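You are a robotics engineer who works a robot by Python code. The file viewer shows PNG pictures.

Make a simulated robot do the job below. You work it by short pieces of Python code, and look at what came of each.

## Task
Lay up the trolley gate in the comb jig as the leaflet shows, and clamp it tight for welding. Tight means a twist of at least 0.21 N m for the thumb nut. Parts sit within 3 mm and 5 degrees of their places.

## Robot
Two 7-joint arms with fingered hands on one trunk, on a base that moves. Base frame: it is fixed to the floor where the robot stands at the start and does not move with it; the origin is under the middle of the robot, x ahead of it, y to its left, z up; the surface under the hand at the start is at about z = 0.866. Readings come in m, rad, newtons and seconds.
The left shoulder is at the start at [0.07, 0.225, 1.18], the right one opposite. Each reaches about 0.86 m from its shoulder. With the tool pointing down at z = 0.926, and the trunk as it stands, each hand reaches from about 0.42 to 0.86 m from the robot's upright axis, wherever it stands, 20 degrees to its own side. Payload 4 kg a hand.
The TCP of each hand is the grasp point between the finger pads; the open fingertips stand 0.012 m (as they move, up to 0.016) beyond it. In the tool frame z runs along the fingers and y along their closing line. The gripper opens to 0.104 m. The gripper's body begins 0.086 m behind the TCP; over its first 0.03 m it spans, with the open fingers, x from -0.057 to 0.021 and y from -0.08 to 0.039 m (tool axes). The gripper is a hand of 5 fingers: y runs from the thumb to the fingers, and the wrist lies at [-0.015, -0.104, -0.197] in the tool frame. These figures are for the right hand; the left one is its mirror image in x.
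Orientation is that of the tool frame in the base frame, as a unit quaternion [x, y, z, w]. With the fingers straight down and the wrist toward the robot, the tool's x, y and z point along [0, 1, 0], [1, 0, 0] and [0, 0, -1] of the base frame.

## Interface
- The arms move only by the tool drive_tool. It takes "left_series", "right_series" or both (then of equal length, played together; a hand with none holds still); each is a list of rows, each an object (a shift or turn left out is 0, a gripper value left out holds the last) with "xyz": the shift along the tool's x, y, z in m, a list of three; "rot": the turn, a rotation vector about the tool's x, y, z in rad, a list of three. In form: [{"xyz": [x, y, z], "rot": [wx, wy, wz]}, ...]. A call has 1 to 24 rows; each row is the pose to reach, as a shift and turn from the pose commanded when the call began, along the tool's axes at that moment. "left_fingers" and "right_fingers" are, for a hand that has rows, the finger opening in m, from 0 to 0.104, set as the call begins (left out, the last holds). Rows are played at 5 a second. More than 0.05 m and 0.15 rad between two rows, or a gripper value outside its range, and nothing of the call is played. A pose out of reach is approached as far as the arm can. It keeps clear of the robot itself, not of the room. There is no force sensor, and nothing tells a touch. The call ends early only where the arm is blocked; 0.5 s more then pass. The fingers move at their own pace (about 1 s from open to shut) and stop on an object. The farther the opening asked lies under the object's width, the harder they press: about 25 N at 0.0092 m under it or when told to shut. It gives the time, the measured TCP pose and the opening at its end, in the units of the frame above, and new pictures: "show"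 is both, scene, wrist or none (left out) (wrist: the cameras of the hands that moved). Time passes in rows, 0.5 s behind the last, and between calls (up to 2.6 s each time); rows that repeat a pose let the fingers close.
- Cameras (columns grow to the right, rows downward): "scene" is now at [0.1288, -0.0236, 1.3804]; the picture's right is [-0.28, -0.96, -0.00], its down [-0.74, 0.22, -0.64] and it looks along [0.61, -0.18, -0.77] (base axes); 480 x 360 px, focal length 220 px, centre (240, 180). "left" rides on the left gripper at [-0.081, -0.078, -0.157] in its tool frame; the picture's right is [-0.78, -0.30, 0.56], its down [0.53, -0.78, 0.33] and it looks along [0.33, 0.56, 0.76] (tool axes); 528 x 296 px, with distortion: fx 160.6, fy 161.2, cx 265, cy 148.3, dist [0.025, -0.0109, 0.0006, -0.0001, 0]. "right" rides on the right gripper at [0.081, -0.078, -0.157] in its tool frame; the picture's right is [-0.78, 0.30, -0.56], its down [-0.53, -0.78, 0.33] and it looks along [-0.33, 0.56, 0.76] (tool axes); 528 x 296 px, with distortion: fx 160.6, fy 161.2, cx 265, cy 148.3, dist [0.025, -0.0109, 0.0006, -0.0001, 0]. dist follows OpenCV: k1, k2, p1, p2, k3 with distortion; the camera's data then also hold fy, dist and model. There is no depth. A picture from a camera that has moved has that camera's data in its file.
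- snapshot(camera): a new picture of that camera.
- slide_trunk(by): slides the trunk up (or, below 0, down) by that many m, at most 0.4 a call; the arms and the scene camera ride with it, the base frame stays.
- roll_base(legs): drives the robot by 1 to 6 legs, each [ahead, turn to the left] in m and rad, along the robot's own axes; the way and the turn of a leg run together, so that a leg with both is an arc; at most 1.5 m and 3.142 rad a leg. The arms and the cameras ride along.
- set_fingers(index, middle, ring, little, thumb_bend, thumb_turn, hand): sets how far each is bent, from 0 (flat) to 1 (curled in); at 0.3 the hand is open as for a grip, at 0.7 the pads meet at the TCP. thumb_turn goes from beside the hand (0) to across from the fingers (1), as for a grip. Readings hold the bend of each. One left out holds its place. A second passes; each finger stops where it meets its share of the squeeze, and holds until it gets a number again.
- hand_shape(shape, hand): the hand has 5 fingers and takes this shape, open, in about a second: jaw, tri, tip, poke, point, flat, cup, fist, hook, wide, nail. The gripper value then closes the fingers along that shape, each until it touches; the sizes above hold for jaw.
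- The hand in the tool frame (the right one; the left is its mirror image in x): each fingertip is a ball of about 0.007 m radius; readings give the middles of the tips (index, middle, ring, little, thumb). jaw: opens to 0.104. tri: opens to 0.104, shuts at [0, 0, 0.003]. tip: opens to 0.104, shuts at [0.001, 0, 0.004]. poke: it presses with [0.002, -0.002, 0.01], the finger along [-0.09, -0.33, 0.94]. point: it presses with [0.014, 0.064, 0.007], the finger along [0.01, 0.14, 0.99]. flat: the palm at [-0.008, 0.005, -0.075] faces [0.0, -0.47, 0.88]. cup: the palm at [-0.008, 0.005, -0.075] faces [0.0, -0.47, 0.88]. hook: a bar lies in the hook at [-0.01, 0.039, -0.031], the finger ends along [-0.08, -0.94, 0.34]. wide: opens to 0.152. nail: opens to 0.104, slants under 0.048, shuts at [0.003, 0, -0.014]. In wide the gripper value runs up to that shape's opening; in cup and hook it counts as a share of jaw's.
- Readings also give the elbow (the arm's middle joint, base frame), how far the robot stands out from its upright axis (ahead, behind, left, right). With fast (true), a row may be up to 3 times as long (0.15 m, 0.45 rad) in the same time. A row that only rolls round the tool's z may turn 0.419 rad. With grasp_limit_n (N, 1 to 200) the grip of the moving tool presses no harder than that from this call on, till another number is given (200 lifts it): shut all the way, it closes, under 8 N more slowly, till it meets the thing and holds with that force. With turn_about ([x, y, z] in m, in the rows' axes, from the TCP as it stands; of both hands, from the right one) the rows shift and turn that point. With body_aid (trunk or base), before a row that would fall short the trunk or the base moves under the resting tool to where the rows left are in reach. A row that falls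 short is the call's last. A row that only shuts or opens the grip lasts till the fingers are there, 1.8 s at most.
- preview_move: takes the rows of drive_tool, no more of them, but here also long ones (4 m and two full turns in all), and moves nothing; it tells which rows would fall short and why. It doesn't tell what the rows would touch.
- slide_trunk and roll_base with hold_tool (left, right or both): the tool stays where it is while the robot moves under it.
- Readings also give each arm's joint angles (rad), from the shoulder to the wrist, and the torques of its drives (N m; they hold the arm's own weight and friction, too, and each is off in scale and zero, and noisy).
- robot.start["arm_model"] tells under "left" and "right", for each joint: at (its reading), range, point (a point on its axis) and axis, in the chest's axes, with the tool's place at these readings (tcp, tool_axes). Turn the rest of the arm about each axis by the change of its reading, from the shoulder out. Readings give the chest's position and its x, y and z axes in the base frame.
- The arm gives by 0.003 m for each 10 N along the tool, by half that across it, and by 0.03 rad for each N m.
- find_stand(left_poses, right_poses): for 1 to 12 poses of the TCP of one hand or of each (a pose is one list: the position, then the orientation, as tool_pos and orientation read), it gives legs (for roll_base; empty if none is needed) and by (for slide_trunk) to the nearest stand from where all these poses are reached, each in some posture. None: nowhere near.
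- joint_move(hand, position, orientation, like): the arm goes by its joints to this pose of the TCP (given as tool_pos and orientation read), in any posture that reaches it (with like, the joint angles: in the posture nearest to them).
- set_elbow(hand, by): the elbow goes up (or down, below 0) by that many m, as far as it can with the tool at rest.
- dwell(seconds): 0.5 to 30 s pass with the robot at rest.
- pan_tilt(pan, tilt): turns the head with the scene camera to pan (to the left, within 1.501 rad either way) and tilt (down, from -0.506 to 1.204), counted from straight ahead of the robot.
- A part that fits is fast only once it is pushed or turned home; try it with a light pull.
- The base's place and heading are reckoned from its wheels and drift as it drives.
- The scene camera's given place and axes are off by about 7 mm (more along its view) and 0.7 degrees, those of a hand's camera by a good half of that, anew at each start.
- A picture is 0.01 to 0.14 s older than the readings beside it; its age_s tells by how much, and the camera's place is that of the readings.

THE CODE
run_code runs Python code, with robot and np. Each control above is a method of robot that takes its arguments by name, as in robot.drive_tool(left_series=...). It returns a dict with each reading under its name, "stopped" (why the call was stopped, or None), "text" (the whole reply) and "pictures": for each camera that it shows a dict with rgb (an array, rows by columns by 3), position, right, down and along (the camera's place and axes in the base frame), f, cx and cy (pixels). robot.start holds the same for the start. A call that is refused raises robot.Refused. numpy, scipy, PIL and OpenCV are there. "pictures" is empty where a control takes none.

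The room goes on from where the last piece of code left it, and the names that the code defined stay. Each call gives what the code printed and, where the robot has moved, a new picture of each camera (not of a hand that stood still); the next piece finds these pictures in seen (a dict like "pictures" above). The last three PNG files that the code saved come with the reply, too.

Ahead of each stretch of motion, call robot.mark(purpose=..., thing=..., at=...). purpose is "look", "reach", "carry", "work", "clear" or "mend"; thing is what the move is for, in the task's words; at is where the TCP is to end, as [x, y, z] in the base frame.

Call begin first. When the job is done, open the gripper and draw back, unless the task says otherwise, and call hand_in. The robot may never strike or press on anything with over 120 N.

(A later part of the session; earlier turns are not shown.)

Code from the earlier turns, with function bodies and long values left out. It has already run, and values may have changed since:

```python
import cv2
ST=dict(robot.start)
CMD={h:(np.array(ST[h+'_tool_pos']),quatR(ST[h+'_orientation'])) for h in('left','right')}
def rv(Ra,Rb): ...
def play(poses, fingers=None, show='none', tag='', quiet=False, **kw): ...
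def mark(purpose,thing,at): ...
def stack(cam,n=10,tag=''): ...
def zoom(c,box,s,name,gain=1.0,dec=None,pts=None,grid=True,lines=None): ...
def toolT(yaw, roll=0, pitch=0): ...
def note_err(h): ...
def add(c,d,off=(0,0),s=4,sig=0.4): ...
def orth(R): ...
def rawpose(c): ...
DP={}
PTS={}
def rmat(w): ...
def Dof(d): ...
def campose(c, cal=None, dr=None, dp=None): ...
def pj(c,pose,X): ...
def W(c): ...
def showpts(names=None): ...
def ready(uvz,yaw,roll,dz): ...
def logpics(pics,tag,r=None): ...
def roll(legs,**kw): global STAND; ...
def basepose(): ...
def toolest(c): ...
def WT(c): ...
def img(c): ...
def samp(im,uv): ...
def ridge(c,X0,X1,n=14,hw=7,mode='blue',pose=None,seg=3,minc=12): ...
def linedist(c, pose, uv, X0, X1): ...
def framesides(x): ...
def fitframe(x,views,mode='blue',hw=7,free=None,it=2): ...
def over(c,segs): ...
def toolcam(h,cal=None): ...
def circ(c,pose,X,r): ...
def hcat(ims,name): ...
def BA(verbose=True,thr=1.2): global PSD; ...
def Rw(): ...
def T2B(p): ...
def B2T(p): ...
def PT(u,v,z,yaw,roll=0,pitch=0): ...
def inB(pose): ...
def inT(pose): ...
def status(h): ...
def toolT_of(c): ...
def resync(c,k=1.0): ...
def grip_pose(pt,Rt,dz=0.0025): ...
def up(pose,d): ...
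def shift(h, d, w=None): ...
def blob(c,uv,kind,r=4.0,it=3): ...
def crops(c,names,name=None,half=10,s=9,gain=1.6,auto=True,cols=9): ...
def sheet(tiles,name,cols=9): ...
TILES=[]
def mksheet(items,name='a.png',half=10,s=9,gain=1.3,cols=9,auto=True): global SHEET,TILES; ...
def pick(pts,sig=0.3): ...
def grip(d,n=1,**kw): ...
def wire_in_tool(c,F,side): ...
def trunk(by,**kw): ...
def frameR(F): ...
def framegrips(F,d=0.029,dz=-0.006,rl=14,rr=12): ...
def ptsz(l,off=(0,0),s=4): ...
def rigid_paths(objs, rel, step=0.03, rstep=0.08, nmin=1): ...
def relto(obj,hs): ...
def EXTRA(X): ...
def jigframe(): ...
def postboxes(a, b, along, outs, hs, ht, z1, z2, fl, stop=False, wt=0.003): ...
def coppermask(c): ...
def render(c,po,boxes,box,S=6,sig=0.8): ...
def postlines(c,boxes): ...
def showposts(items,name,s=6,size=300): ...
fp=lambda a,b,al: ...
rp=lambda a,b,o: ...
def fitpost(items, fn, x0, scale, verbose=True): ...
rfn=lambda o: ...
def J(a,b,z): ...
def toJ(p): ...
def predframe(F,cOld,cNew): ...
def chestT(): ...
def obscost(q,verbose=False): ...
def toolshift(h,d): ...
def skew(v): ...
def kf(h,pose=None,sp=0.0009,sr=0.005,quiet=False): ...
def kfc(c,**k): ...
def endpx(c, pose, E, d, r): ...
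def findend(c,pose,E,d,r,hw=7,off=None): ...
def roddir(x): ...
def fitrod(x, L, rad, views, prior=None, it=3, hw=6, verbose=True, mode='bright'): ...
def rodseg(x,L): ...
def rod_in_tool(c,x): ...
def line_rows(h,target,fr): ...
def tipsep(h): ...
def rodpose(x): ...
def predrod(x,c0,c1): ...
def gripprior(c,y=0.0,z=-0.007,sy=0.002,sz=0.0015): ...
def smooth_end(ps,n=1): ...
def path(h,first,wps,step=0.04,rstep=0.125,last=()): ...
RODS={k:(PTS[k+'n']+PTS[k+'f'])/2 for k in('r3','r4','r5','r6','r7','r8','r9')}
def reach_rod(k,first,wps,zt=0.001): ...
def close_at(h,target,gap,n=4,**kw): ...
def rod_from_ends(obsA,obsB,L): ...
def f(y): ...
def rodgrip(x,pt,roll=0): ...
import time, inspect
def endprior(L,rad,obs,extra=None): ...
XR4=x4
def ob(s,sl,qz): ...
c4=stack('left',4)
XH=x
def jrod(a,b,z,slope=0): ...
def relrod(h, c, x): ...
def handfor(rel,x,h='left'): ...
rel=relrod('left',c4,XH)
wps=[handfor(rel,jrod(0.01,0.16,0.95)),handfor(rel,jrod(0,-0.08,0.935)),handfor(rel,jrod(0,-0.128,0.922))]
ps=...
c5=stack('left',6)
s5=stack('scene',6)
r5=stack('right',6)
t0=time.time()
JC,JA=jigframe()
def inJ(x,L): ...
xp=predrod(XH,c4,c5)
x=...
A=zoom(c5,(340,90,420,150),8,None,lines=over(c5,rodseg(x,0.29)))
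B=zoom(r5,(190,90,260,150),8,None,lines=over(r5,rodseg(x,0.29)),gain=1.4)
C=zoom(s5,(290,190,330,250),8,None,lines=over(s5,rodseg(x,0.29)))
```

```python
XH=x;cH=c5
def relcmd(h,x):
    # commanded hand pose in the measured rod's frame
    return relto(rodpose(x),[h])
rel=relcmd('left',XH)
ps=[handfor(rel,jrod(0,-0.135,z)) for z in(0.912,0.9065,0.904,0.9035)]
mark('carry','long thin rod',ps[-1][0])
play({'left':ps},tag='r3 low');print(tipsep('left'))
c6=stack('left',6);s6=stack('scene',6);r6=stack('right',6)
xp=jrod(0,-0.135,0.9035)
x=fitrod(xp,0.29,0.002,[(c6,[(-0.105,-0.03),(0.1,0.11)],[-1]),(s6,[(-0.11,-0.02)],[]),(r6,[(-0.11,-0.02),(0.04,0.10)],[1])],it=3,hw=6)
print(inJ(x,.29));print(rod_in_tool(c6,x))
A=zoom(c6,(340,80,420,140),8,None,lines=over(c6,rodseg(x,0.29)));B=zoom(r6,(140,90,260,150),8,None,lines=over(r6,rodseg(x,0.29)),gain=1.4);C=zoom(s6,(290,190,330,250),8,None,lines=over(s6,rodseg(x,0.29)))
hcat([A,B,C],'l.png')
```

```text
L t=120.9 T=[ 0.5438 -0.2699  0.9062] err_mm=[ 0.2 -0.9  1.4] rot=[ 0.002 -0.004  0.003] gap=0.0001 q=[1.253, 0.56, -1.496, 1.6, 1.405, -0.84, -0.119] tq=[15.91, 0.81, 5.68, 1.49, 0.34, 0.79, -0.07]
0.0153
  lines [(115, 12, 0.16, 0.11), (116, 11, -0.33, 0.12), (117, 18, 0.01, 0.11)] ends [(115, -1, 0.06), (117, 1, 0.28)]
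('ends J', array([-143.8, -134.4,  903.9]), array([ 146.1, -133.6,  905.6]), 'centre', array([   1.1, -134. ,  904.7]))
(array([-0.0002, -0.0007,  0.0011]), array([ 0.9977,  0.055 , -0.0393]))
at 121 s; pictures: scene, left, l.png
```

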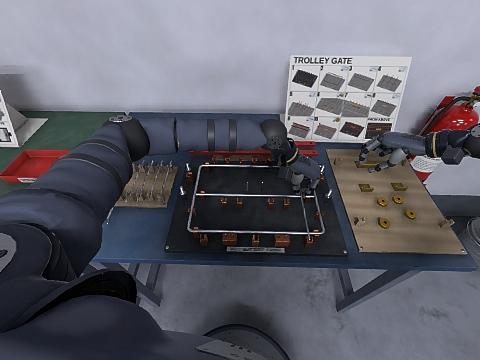

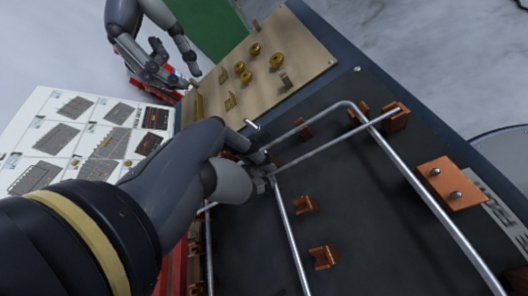

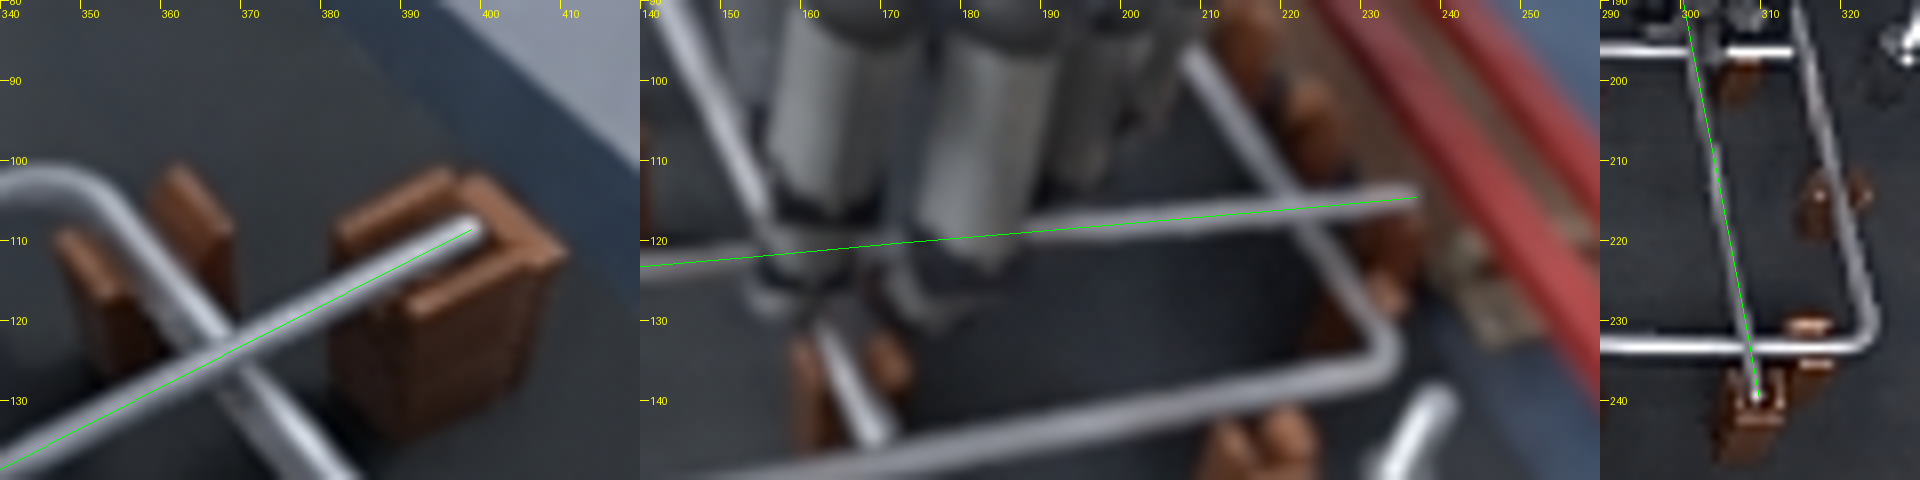

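```python
p0=inT(CMD['left'])
mark('clear','long thin rod',T2B(p0[0]+[0,0,0.025]))
q=(p0[0]+np.array([-0.0006,0,0]),p0[1])
play({'left':[inB(q),inB(up(q,0.002)),inB(up(q,0.012)),inB((q[0]+[0,0.004,0.028],q[1]))]},{'left':0.007},tag='r3 release')
c7=stack('left',6);s7=stack('scene',6);r7=stack('right',6)
xp=jrod(0,-0.135,0.8955)
x=fitrod(xp,0.29,0.002,[(c7,[(-0.105,-0.03)],[]),(s7,[(-0.11,-0.02)],[]),(r7,[(-0.11,-0.02),(0.04,0.10)],[])],it=3,hw=6)
print(inJ(x,.29))
A=zoom(c7,(340,85,420,145),8,None,lines=over(c7,rodseg(x,0.29)));B=zoom(r7,(140,100,260,160),8,None,lines=over(r7,rodseg(x,0.29)),gain=1.4);C=zoom(s7,(290,190,330,250),8,None)
hcat([A,B,C],'l.png');print(RODS)
```

```text
L t=122.8 T=[ 0.5443 -0.263   0.9331] err_mm=[1.3 1.9 0.3] rot=[-0.    -0.004 -0.   ] gap=0.0057 q=[1.302, 0.586, -1.492, 1.646, 1.435, -0.873, -0.096] tq=[17.42, 0.8, 6.72, 1.45, 0.55, 0.71, -0.1]
  lines [(118, 9, 0.11, 0.05), (119, 11, -0.24, 0.06), (120, 18, 0.02, 0.11)] ends []
('ends J', array([-145. , -135. ,  897.4]), array([ 145. , -134.9,  896.6]), 'centre', array([   0. , -134.9,  897. ]))
{'r3': array([0.6048, 0.3434, 0.8829]), 'r4': array([0.6048, 0.3106, 0.8829]), 'r5': array([0.6048, 0.2787, 0.8829]), 'r6': array([0.6048, 0.2473, 0.8829]), 'r7': array([0.6048, 0.2154, 0.8829]), 'r8': array([0.6048, 0.1832, 0.8829]), 'r9': array([0.6048, 0.1519, 0.8829])}
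at 123 s; pictures: scene, left, l.png
```

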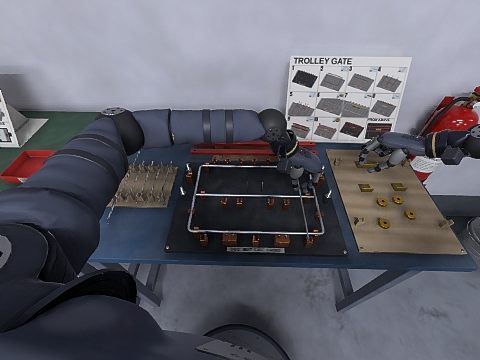

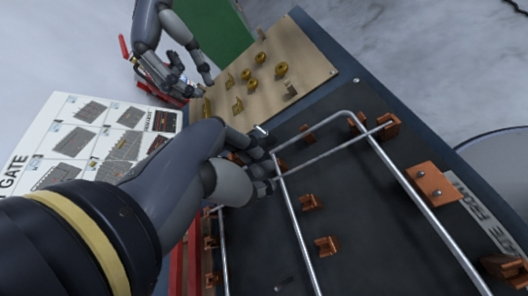

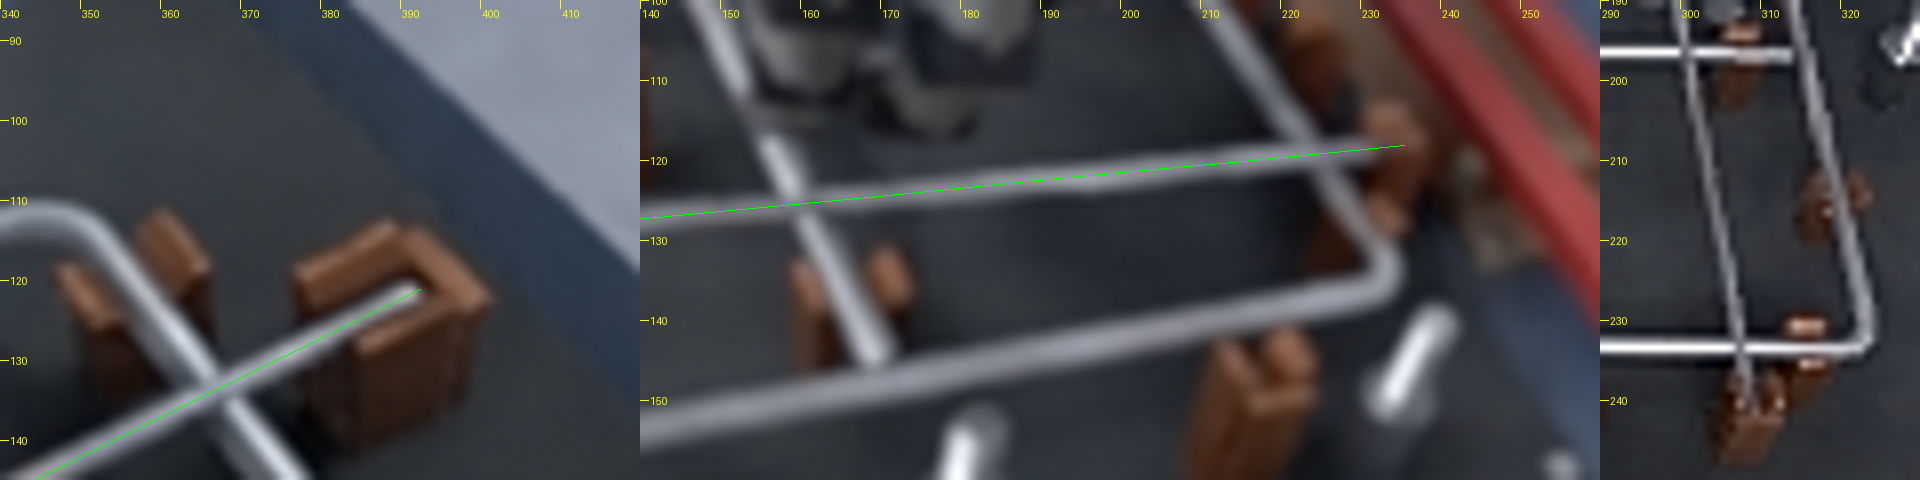

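```python
XR={k:np.r_[(PTS[k+'n']+PTS[k+'f'])/2,np.arctan2(*(PTS[k+'f']-PTS[k+'n'])[[1,0]]),0] for k in('r5','r6','r7','r8','r9')}
for k in XR: XR[k][2]=0.8827;print(k,XR[k],np.linalg.norm(PTS[k+'f']-PTS[k+'n']))
def reachrod(x,pt=(-0.0004,0.0003,0.0028),via=True,gap=0.012):
    G=rodgrip(x,pt);p0,R0=inT(CMD['left'])
    mid=lambda s,z:(np.r_[(p0+(G[0]-p0)*s)[:2],z],R0@rmat(rv(R0,G[1])*min(1,s*1.3)))
    s1=min(0.3,0.05/np.linalg.norm(G[0]-p0));s2=1-0.05/np.linalg.norm(G[0]-p0)
    wps=[inB(mid(s1,0.953)),inB(mid(s2,0.950)),inB((G[0]+[0,-0.008,0.042],G[1])),inB(up(G,0.024))]
    ps=path('left',[inB(mid(s1*0.35,p0[2]+0.01))],wps,step=0.044,last=[inB(up(G,z)) for z in(0.011,0.003,0,0)])
    mark('reach','thin rod',T2B(G[0]))
    play({'left':ps},{'left':gap},tag='reach');print(len(ps))
    c=stack('left',6);print(rod_in_tool(c,x))
    return G,c
G,c=reachrod(XR['r5'])
zoom(c,(170,60,440,260),5,'l.png',lines=over(c,rodseg(XR['r5'],0.29)+rodseg(XR4,0.29)))
```

```text
r5 [ 0.6045  0.279   0.8827 -0.0029  0.    ] 0.28978916650120723
r6 [ 0.6046  0.2475  0.8827 -0.0065  0.    ] 0.17408731546438663
r7 [ 0.6041  0.2157  0.8827 -0.0049  0.    ] 0.17470511248521026
r8 [ 0.6042  0.1834  0.8827 -0.0054  0.    ] 0.17493672692630266
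r9 [ 0.6042  0.1521  0.8827 -0.0061  0.    ] 0.17502151783675632
L t=126.6 T=[0.607  0.2787 0.8864] err_mm=[ 2.1 -0.7  0.9] rot=[-0.002 -0.    -0.001] gap=0.0093 q=[0.92, 1.525, -1.354, 1.258, 2.389, -1.183, -1.766] tq=[6.91, 9.63, 4.81, -0.57, 1.02, 0.02, -0.11]
18
(array([-0.0026,  0.0001,  0.0038]), array([ 1.    , -0.0008,  0.0012]))
at 127 s; pictures: scene, left, l.png
```

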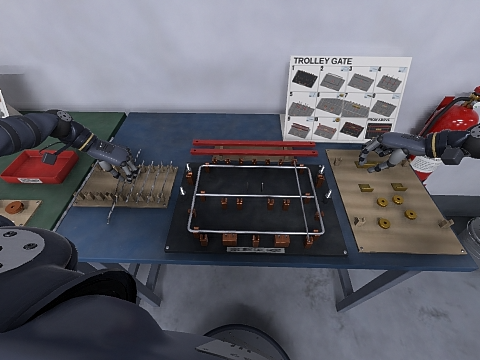

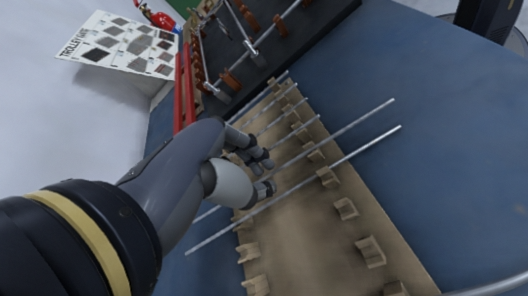

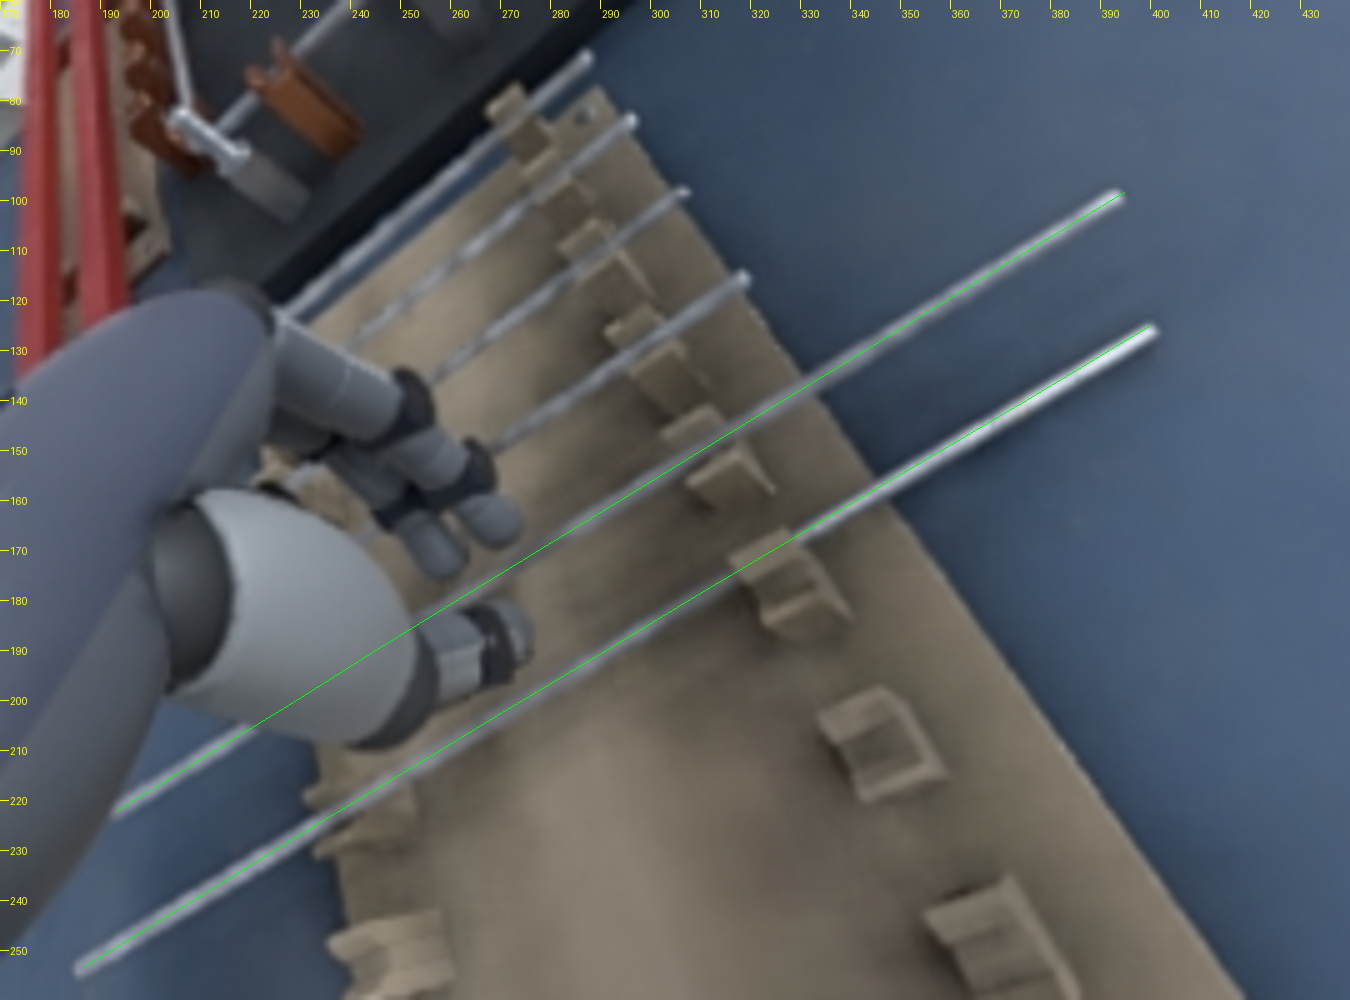

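```python
def pinch(x,c,gain=0.6,pt=(-0.0004,0.0003,0.0028),lim=2,h='left'):
    pc,d=rod_in_tool(c,x);e=(pc-np.array(pt))*gain
    p,R=CMD[h];tgt=(p+R@e,R);print('corr',np.round(e*1000,1))
    close_at(h,tgt,0.0,n=3,grasp_limit_n=lim)
def carryrod(x,a,b,zh=0.915,pre=None,h='left',step=0.042):
    rel=relcmd(h,x);T_=jrod(a,b,zh)
    def at(s,z): 
        y=x+(T_-x)*s;y[2]=z;y[3:]=x[3:]+(T_[3:]-x[3:])*min(1,s*2);return handfor(rel,y,h)
    D=np.linalg.norm((T_-x)[:2])
    first=pre or [at(0,x[2]+0.005),at(0,x[2]+0.018),at(0.003/D,x[2]+0.038)]
    # stay high until the left studs are passed
    wps=[at(0.025/D,0.945),at(1-0.035/D,0.945 if b>0.1 else 0.935),at(1-0.008/D,zh+0.008)]
    ps=path(h,first,wps,step=step,last=[at(1-0.001/D,zh+0.002),at(1,zh)])
    mark('carry','thin rod',ps[-1][0]);play({h:ps},tag='hover');print(len(ps),'sep',tipsep(h))
    return T_
def look3(n=6): return stack('left',n),stack('scene',n),stack('right',n)
pinch(XR['r5'],c)
if 0.0135<tipsep('left')<0.017:
    xp=carryrod(XR['r5'],0,0)
    cl,cs,cr=look3()
    zoom(cl,(140,40,440,260),5,'l.png',lines=over(cl,rodseg(xp,0.29)))
    zoom(cs,(190,130,320,260),7,'s.png',lines=over(cs,rodseg(xp,0.29)))
    zoom(cr,(0,0,280,180),5,'r.png',lines=over(cr,rodseg(xp,0.29)))
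```

```text
corr [-1.3 -0.1  0.6]
L t=127.7 T=[0.6047 0.2802 0.8839] err_mm=[ 1.1  0.7 -1. ] rot=[-0.002 -0.    -0.001] gap=0.0 q=[0.916, 1.525, -1.356, 1.262, 2.391, -1.178, -1.768] tq=[7.67, 10.6, 5.42, -0.41, 1.15, -0.16, -0.07]
sep 0.0161 [[-9.4, 7.2, 3.8], [8.8, 7.8, 4.9], [0.4, -8.6, 3.2]]
L t=131.4 T=[ 0.5438 -0.1338  0.9164] err_mm=[ 1.7  0.5 -0.8] rot=[-0.002 -0.     0.001] gap=0.0 q=[1.108, 0.944, -1.328, 1.878, 1.485, -0.904, -0.353] tq=[13.62, 4.12, 6.29, 2.38, 0.65, 0.86, -0.11]
16 sep 0.0165
at 131 s; pictures: scene, left, l.png, s.png, r.png
```

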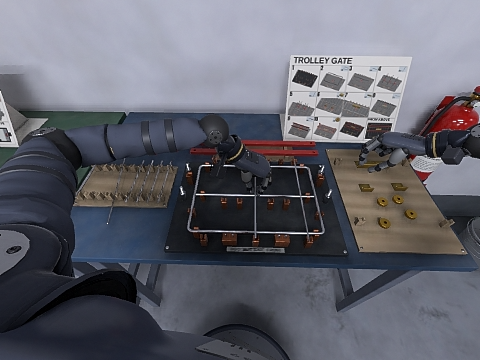

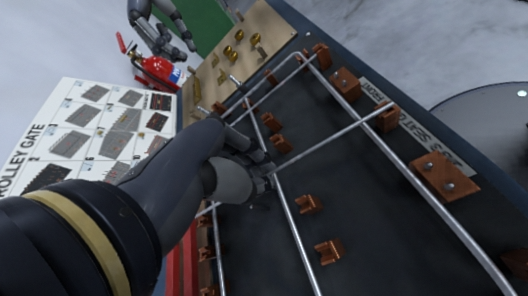

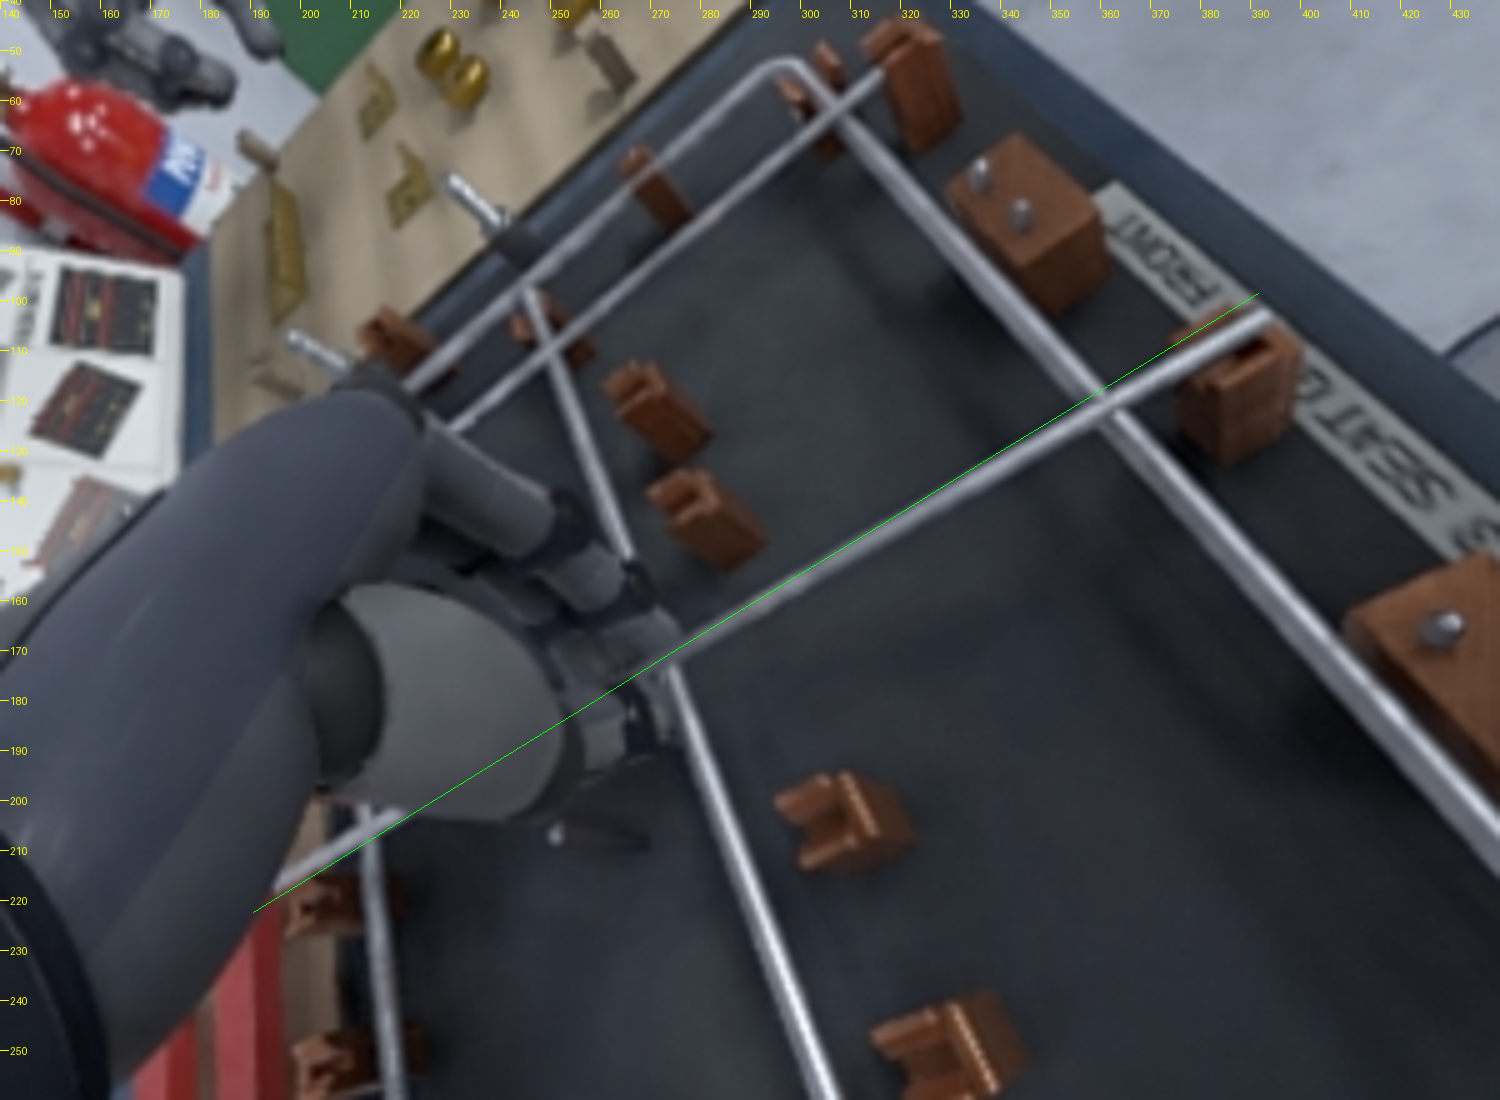

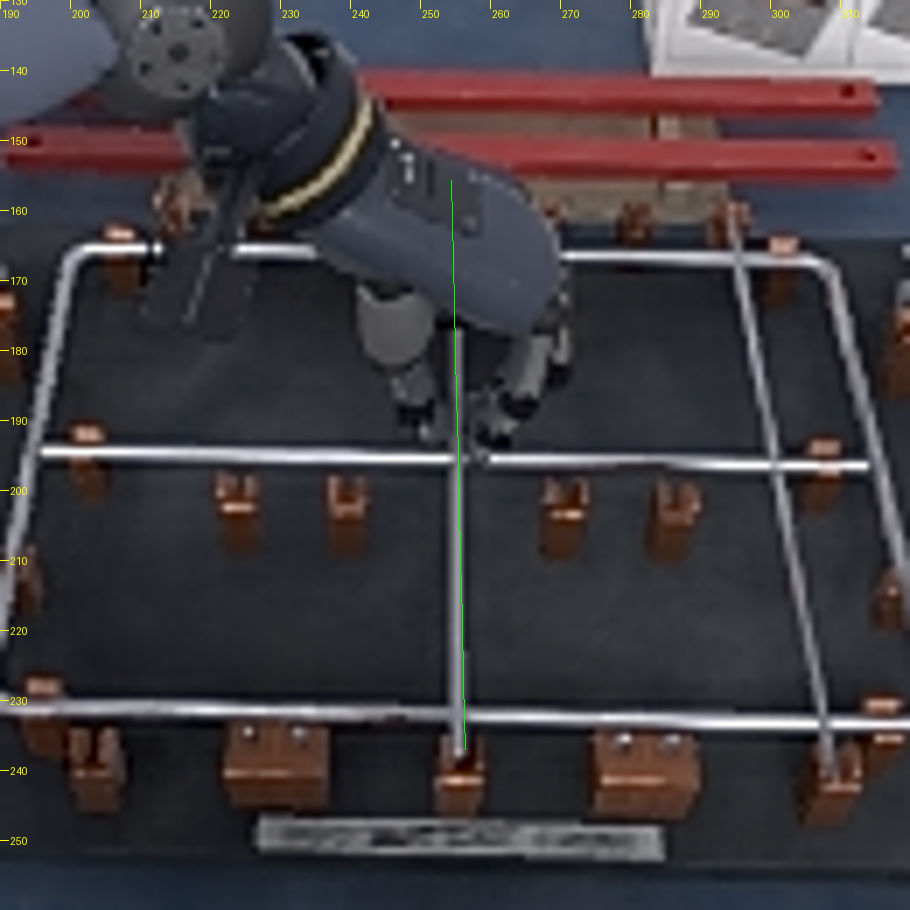

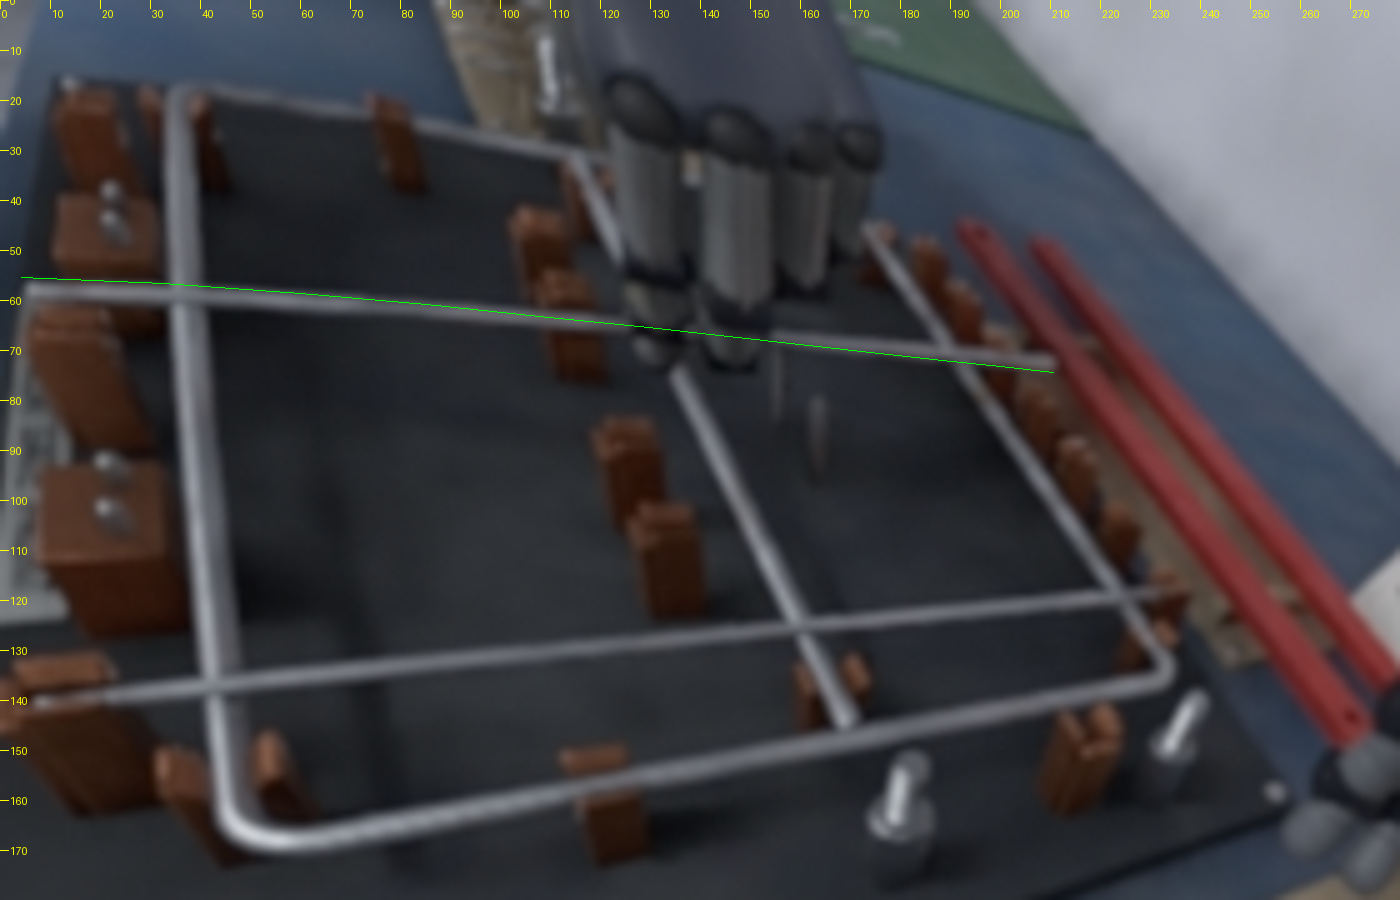

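```python
RREF=r5;SREF=s5
def samepose(c,ref):
    campose(ref);c['raw']=ref['raw'];DP[c['id']]=DP.get(ref['id'],np.zeros(6)).copy()
def shiftcheck(c,ref,box):
    a=cv2.cvtColor(c['avg'].astype(np.float32),cv2.COLOR_RGB2GRAY)[box[1]:box[3],box[0]:box[2]];b=cv2.cvtColor(ref['avg'].astype(np.float32),cv2.COLOR_RGB2GRAY)[box[1]:box[3],box[0]:box[2]]
    w=np.eye(2,3,dtype=np.float32)
    cc,w=cv2.findTransformECC(b,a,w,cv2.MOTION_TRANSLATION);return np.round(w[:,2],2)
print(shiftcheck(cr,RREF,(100,190,240,290)),shiftcheck(cs,SREF,(340,180,470,260)),ST['chest position'])
samepose(cr,RREF);samepose(cs,SREF)
xi=xp.copy();xi[4]=0.02;xi[3]-=0.01
x=fitrod(xi,0.29,0.002,[(cl,[(-0.105,-0.03),(0.1,0.11)],[-1]),(cs,[(-0.11,-0.02)],[-1]),(cr,[(-0.11,-0.03),(0.05,0.10)],[1,-1])],it=3,hw=6)
print(inJ(x,.29));print(rod_in_tool(cl,x))
A=zoom(cl,(340,80,420,140),8,None,lines=over(cl,rodseg(x,0.29)));B=zoom(cr,(150,50,220,110),8,None,lines=over(cr,rodseg(x,0.29)),gain=1.4);C=zoom(cs,(235,190,275,250),8,None,lines=over(cs,rodseg(x,0.29)))
hcat([A,B,C],'l.png')
```

```text
[-0.2   0.19] [0.04 0.06] [0.0185, -0.0888, 1.2234]
  lines [(122, 12, 0.12, 0.08), (123, 11, -0.26, 0.07), (124, 16, -0.03, 0.36)] ends [(122, -1, 0.35), (123, -1, -3.61), (124, 1, 0.55), (124, -1, -0.09)]
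('ends J', array([-145.5,    1.5,  909.5]), array([144.3,  -0.9, 921.5]), 'centre', array([ -0.6,   0.3, 915.5]))
(array([-0.0007,  0.0001,  0.0008]), array([ 0.9992,  0.0089, -0.0402]))
at 131 s; pictures: l.png
```

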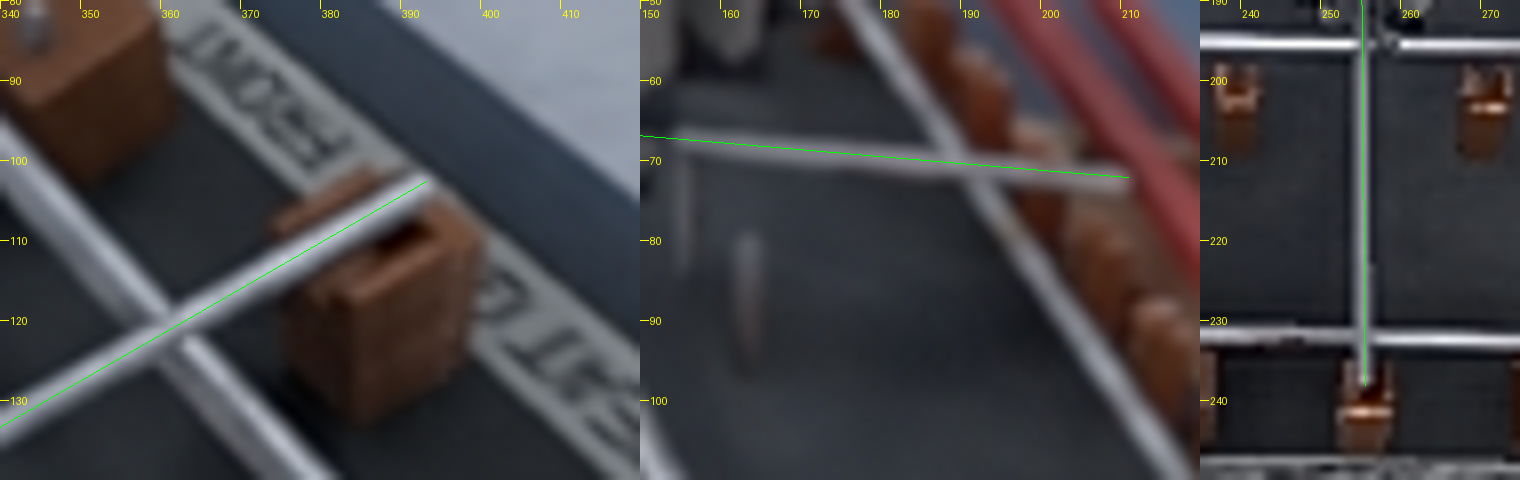

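```python
def lower(x,a,b,zs,h='left',thing='thin rod'):
    rel=relcmd(h,x);n=len(zs);T_=jrod(a,b,zs[-1]);ps=[]
    for i,z in enumerate(zs):
        y=x+(T_-x)*min(1,(i+1)/2);y[2]=z;ps.append(handfor(rel,y,h))
    mark('carry',thing,ps[-1][0]);play({h:ps},tag='low');print('sep',tipsep(h));return T_
def show3(x,L,cl,cs,cr,name='l.png'):
    a,b=rodseg(x,L)[0];T=[]
    for c,E,hw in((cl,a,28),(cr,a,22),(cr,b,22),(cs,a,14),(cs,b,14)):
        uv=pj(c,campose(c),E)[0].round().astype(int);s=int(round(400/(2*hw)))
        if 0<=uv[0]<c['rgb'].shape[1] and 0<=uv[1]<c['rgb'].shape[0]: T.append(zoom(c,(uv[0]-hw,uv[1]-hw,uv[0]+hw,uv[1]+hw),s,None,gain=1.3,lines=over(c,rodseg(x,L))))
    hcat(T,name)
def release(h='left',gap=0.007,d=(0,0.004,0.028)):
    q=inT(CMD[h]);mark('clear','thin rod',T2B(q[0]+d))
    play({h:[inB(q),inB(up(q,0.002)),inB(up(q,0.012)),inB((q[0]+d,q[1]))]},{h:gap},tag='release')
xp=lower(x,0,0,(0.912,0.907,0.9042,0.9032))
cl,cs,cr=look3();samepose(cr,RREF);samepose(cs,SREF)
x=fitrod(xp,0.29,0.002,[(cl,[(-0.105,-0.03),(0.1,0.11)],[-1]),(cs,[(-0.11,-0.02)],[]),(cr,[(-0.11,-0.03),(0.05,0.10)],[1])],it=3,hw=6)
print(inJ(x,.29));print(rod_in_tool(cl,x));show3(x,0.29,cl,cs,cr,'a.png')
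a,b=[toJ(e) for e in rodseg(x,0.29)[0]]
if abs(toJ(x[:3])[0])<0.0018 and max(abs(a[1]),abs(b[1]))<0.0025 and max(a[2],b[2])<0.9075:
    release();cl,cs,cr=look3();samepose(cr,RREF);samepose(cs,SREF)
    x=fitrod(jrod(0,0,0.897),0.29,0.002,[(cl,[(-0.105,-0.03)],[]),(cs,[(-0.11,-0.02)],[]),(cr,[(-0.11,-0.03),(0.05,0.10)],[])],it=3,hw=6);print(inJ(x,.29));show3(x,0.29,cl,cs,cr)
```

```text
L t=132.3 T=[ 0.5441 -0.1339  0.9057] err_mm=[1.3 0.7 0.8] rot=[-0.002 -0.001  0.001] gap=0.0 q=[1.101, 0.929, -1.347, 1.829, 1.532, -0.888, -0.387] tq=[12.37, 3.37, 5.31, 2.49, 0.49, 0.66, -0.03]
sep 0.0165
  lines [(125, 12, 0.04, 0.09), (126, 11, -0.04, 0.06), (127, 16, 0.02, 0.19)] ends [(125, -1, -0.01), (127, 1, -0.05)]
('ends J', array([-144.5,    0.2,  905.1]), array([145.5,  -1. , 904.5]), 'centre', array([  0.5,  -0.4, 904.8]))
(array([0.0001, 0.0004, 0.0007]), array([ 0.9992,  0.012 , -0.038 ]))
L t=134.2 T=[ 0.5436 -0.1309  0.9328] err_mm=[ 0.8 -0.4 -0.1] rot=[-0.    -0.001  0.   ] gap=0.0077 q=[1.14, 0.951, -1.318, 1.864, 1.562, -0.941, -0.365] tq=[14.26, 3.02, 6.22, 1.77, 0.73, 0.66, -0.11]
  lines [(128, 9, 0.09, 0.04), (129, 11, -0.21, 0.04), (130, 16, 0.01, 0.15)] ends []
('ends J', array([-145. ,   -0.7,  896.6]), array([145. ,   0. , 895.8]), 'centre', array([ -0. ,  -0.3, 896.2]))
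at 134 s; pictures: scene, left, a.png, l.png
```

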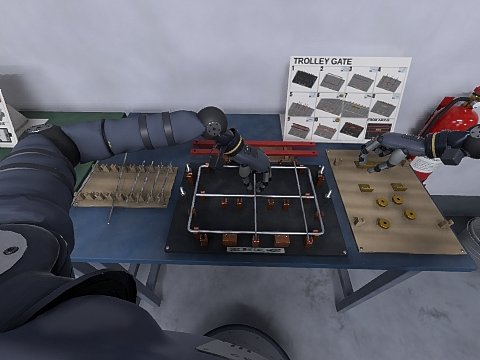

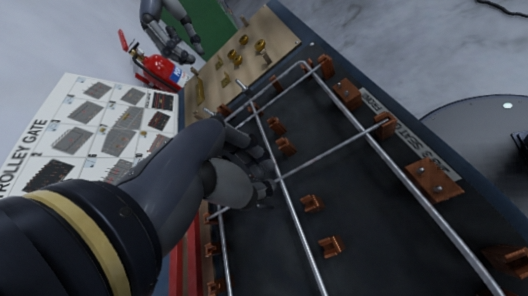

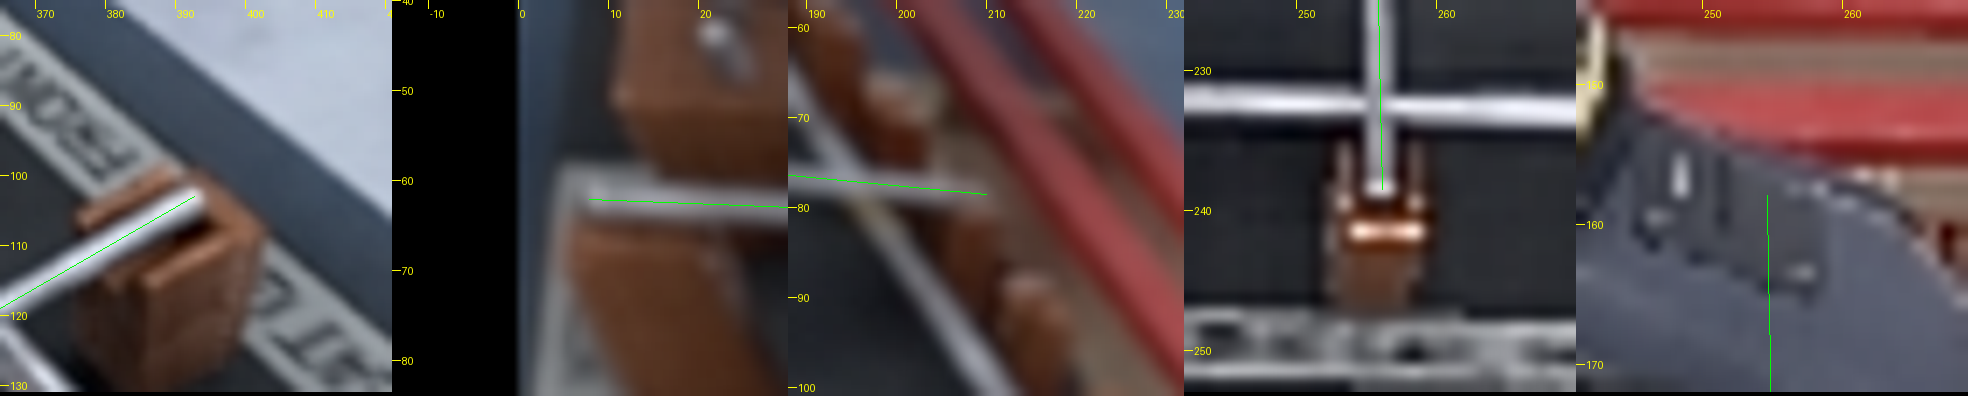

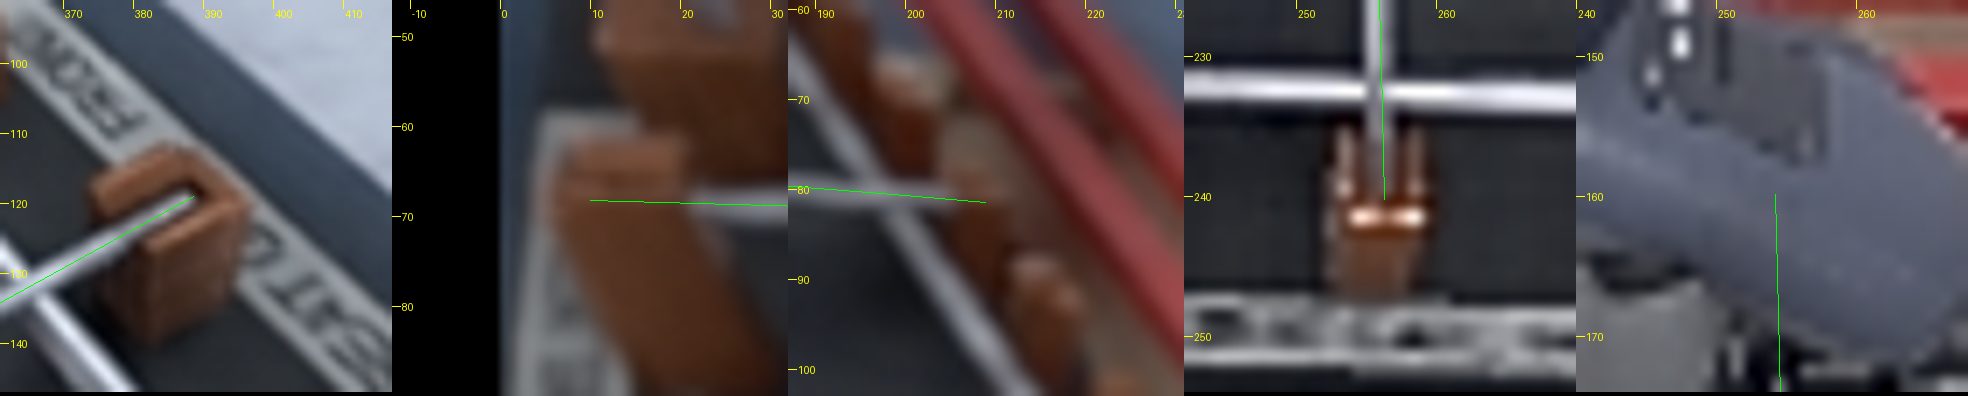

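```python
RG=rmat(np.array([0,0.04,0.01]))   # rod axis in the tool frame, as the pinch holds it
print(RG@[1,0,0])
def rodgrip(x,pt,roll=0):
    o,R=rodpose(x);Rt=R@toolT(-90,roll)@RG.T;return (o-Rt@np.array(pt),Rt)
XR4[2]=0.8733
G,c=reachrod(XR4,pt=(-0.0004,0.0003,0.0030))
zoom(c,(170,60,440,260),5,'l.png',lines=over(c,rodseg(XR4,0.29)))
```

```text
[ 0.9992  0.01   -0.04  ]
L t=137.8 T=[0.605  0.3067 0.8757] err_mm=[ 0.3  1.5 -0.6] rot=[-0.003  0.001  0.001] gap=0.0111 q=[0.883, 1.618, -1.426, 1.318, 2.524, -0.995, -1.876] tq=[6.67, 11.51, 5.37, -0.46, 0.93, -0.04, -0.02]
16
(array([-0.0008,  0.0019,  0.0018]), array([ 0.9991,  0.0108, -0.0404]))
at 138 s; pictures: scene, left, l.png
```

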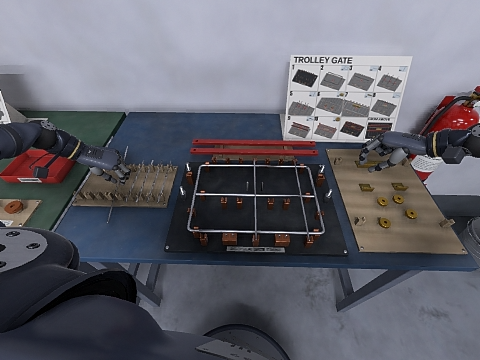

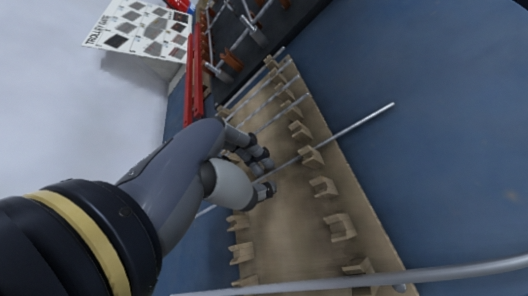

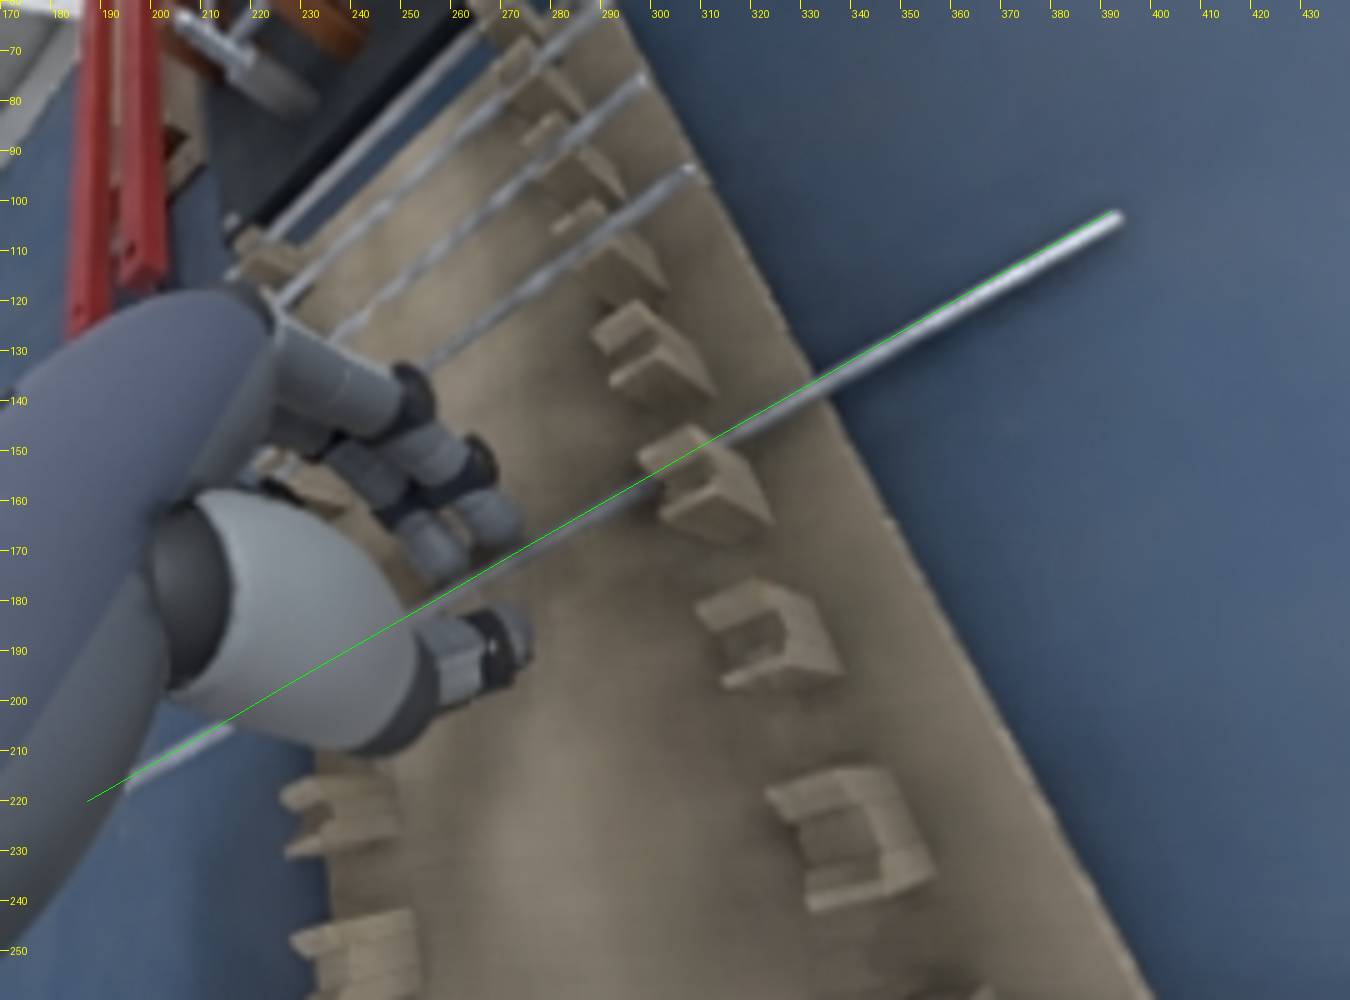

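```python
pinch(XR4,c,gain=0.15,pt=(-0.0004,0.0003,0.0030))
if 0.0135<tipsep('left')<0.0175:
    rel=relcmd('left',XR4)
    pre=[handfor(rel,XR4+np.array(d)) for d in([0,-0.0003,0.005,0.004,-0.01],[0,-0.001,0.018,0.008,-0.05],[0,-0.002,0.038,0.0,-0.11],[-0.003,-0.010,0.058,-0.03,-0.15])]
    T_=jrod(0,0.135,0.915)
    wps=[handfor(rel,np.r_[0.595,0.265,0.945,0.02,0]),handfor(rel,jrod(0.003,0.175,0.945)),handfor(rel,jrod(0,0.141,0.925))]
    ps=path('left',pre,wps,step=0.042,last=[handfor(rel,jrod(0,0.136,0.917)),handfor(rel,T_)])
    mark('carry','thin rod',ps[-1][0]);play({'left':ps},tag='hover');print(len(ps),tipsep('left'))
    cl,cs,cr=look3();print(shiftcheck(cr,RREF,(100,190,240,290)),shiftcheck(cs,SREF,(340,180,470,260)));samepose(cr,RREF);samepose(cs,SREF)
    x=fitrod(T_,0.29,0.002,[(cl,[(-0.105,-0.03),(0.1,0.11)],[-1]),(cs,[(-0.11,-0.03)],[]),(cr,[(-0.11,-0.03),(0.06,0.10)],[1,-1])],it=3,hw=6)
    print(inJ(x,.29));print(rod_in_tool(cl,x));show3(x,0.29,cl,cs,cr,'a.png')
    zoom(cl,(140,40,440,260),4,'l.png',lines=over(cl,rodseg(x,0.29)))
    zoom(cr,(0,0,240,100),6,'r.png',lines=over(cr,rodseg(x,0.29)))
```

```text
corr [-0.1  0.2 -0.2]
L t=139.1 T=[0.606  0.3057 0.8748] err_mm=[ 1.4  0.9 -1.7] rot=[-0.003  0.001  0.001] gap=0.0003 q=[0.883, 1.616, -1.424, 1.318, 2.522, -0.993, -1.874] tq=[6.51, 11.02, 5.24, -0.85, 1.02, -0.11, -0.05]
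sep 0.0119 [[-9.2, 7.0, 3.8], [7.8, 5.0, 3.7], [-0.1, -5.9, 2.6]]
at 139 s; pictures: scene, left
```

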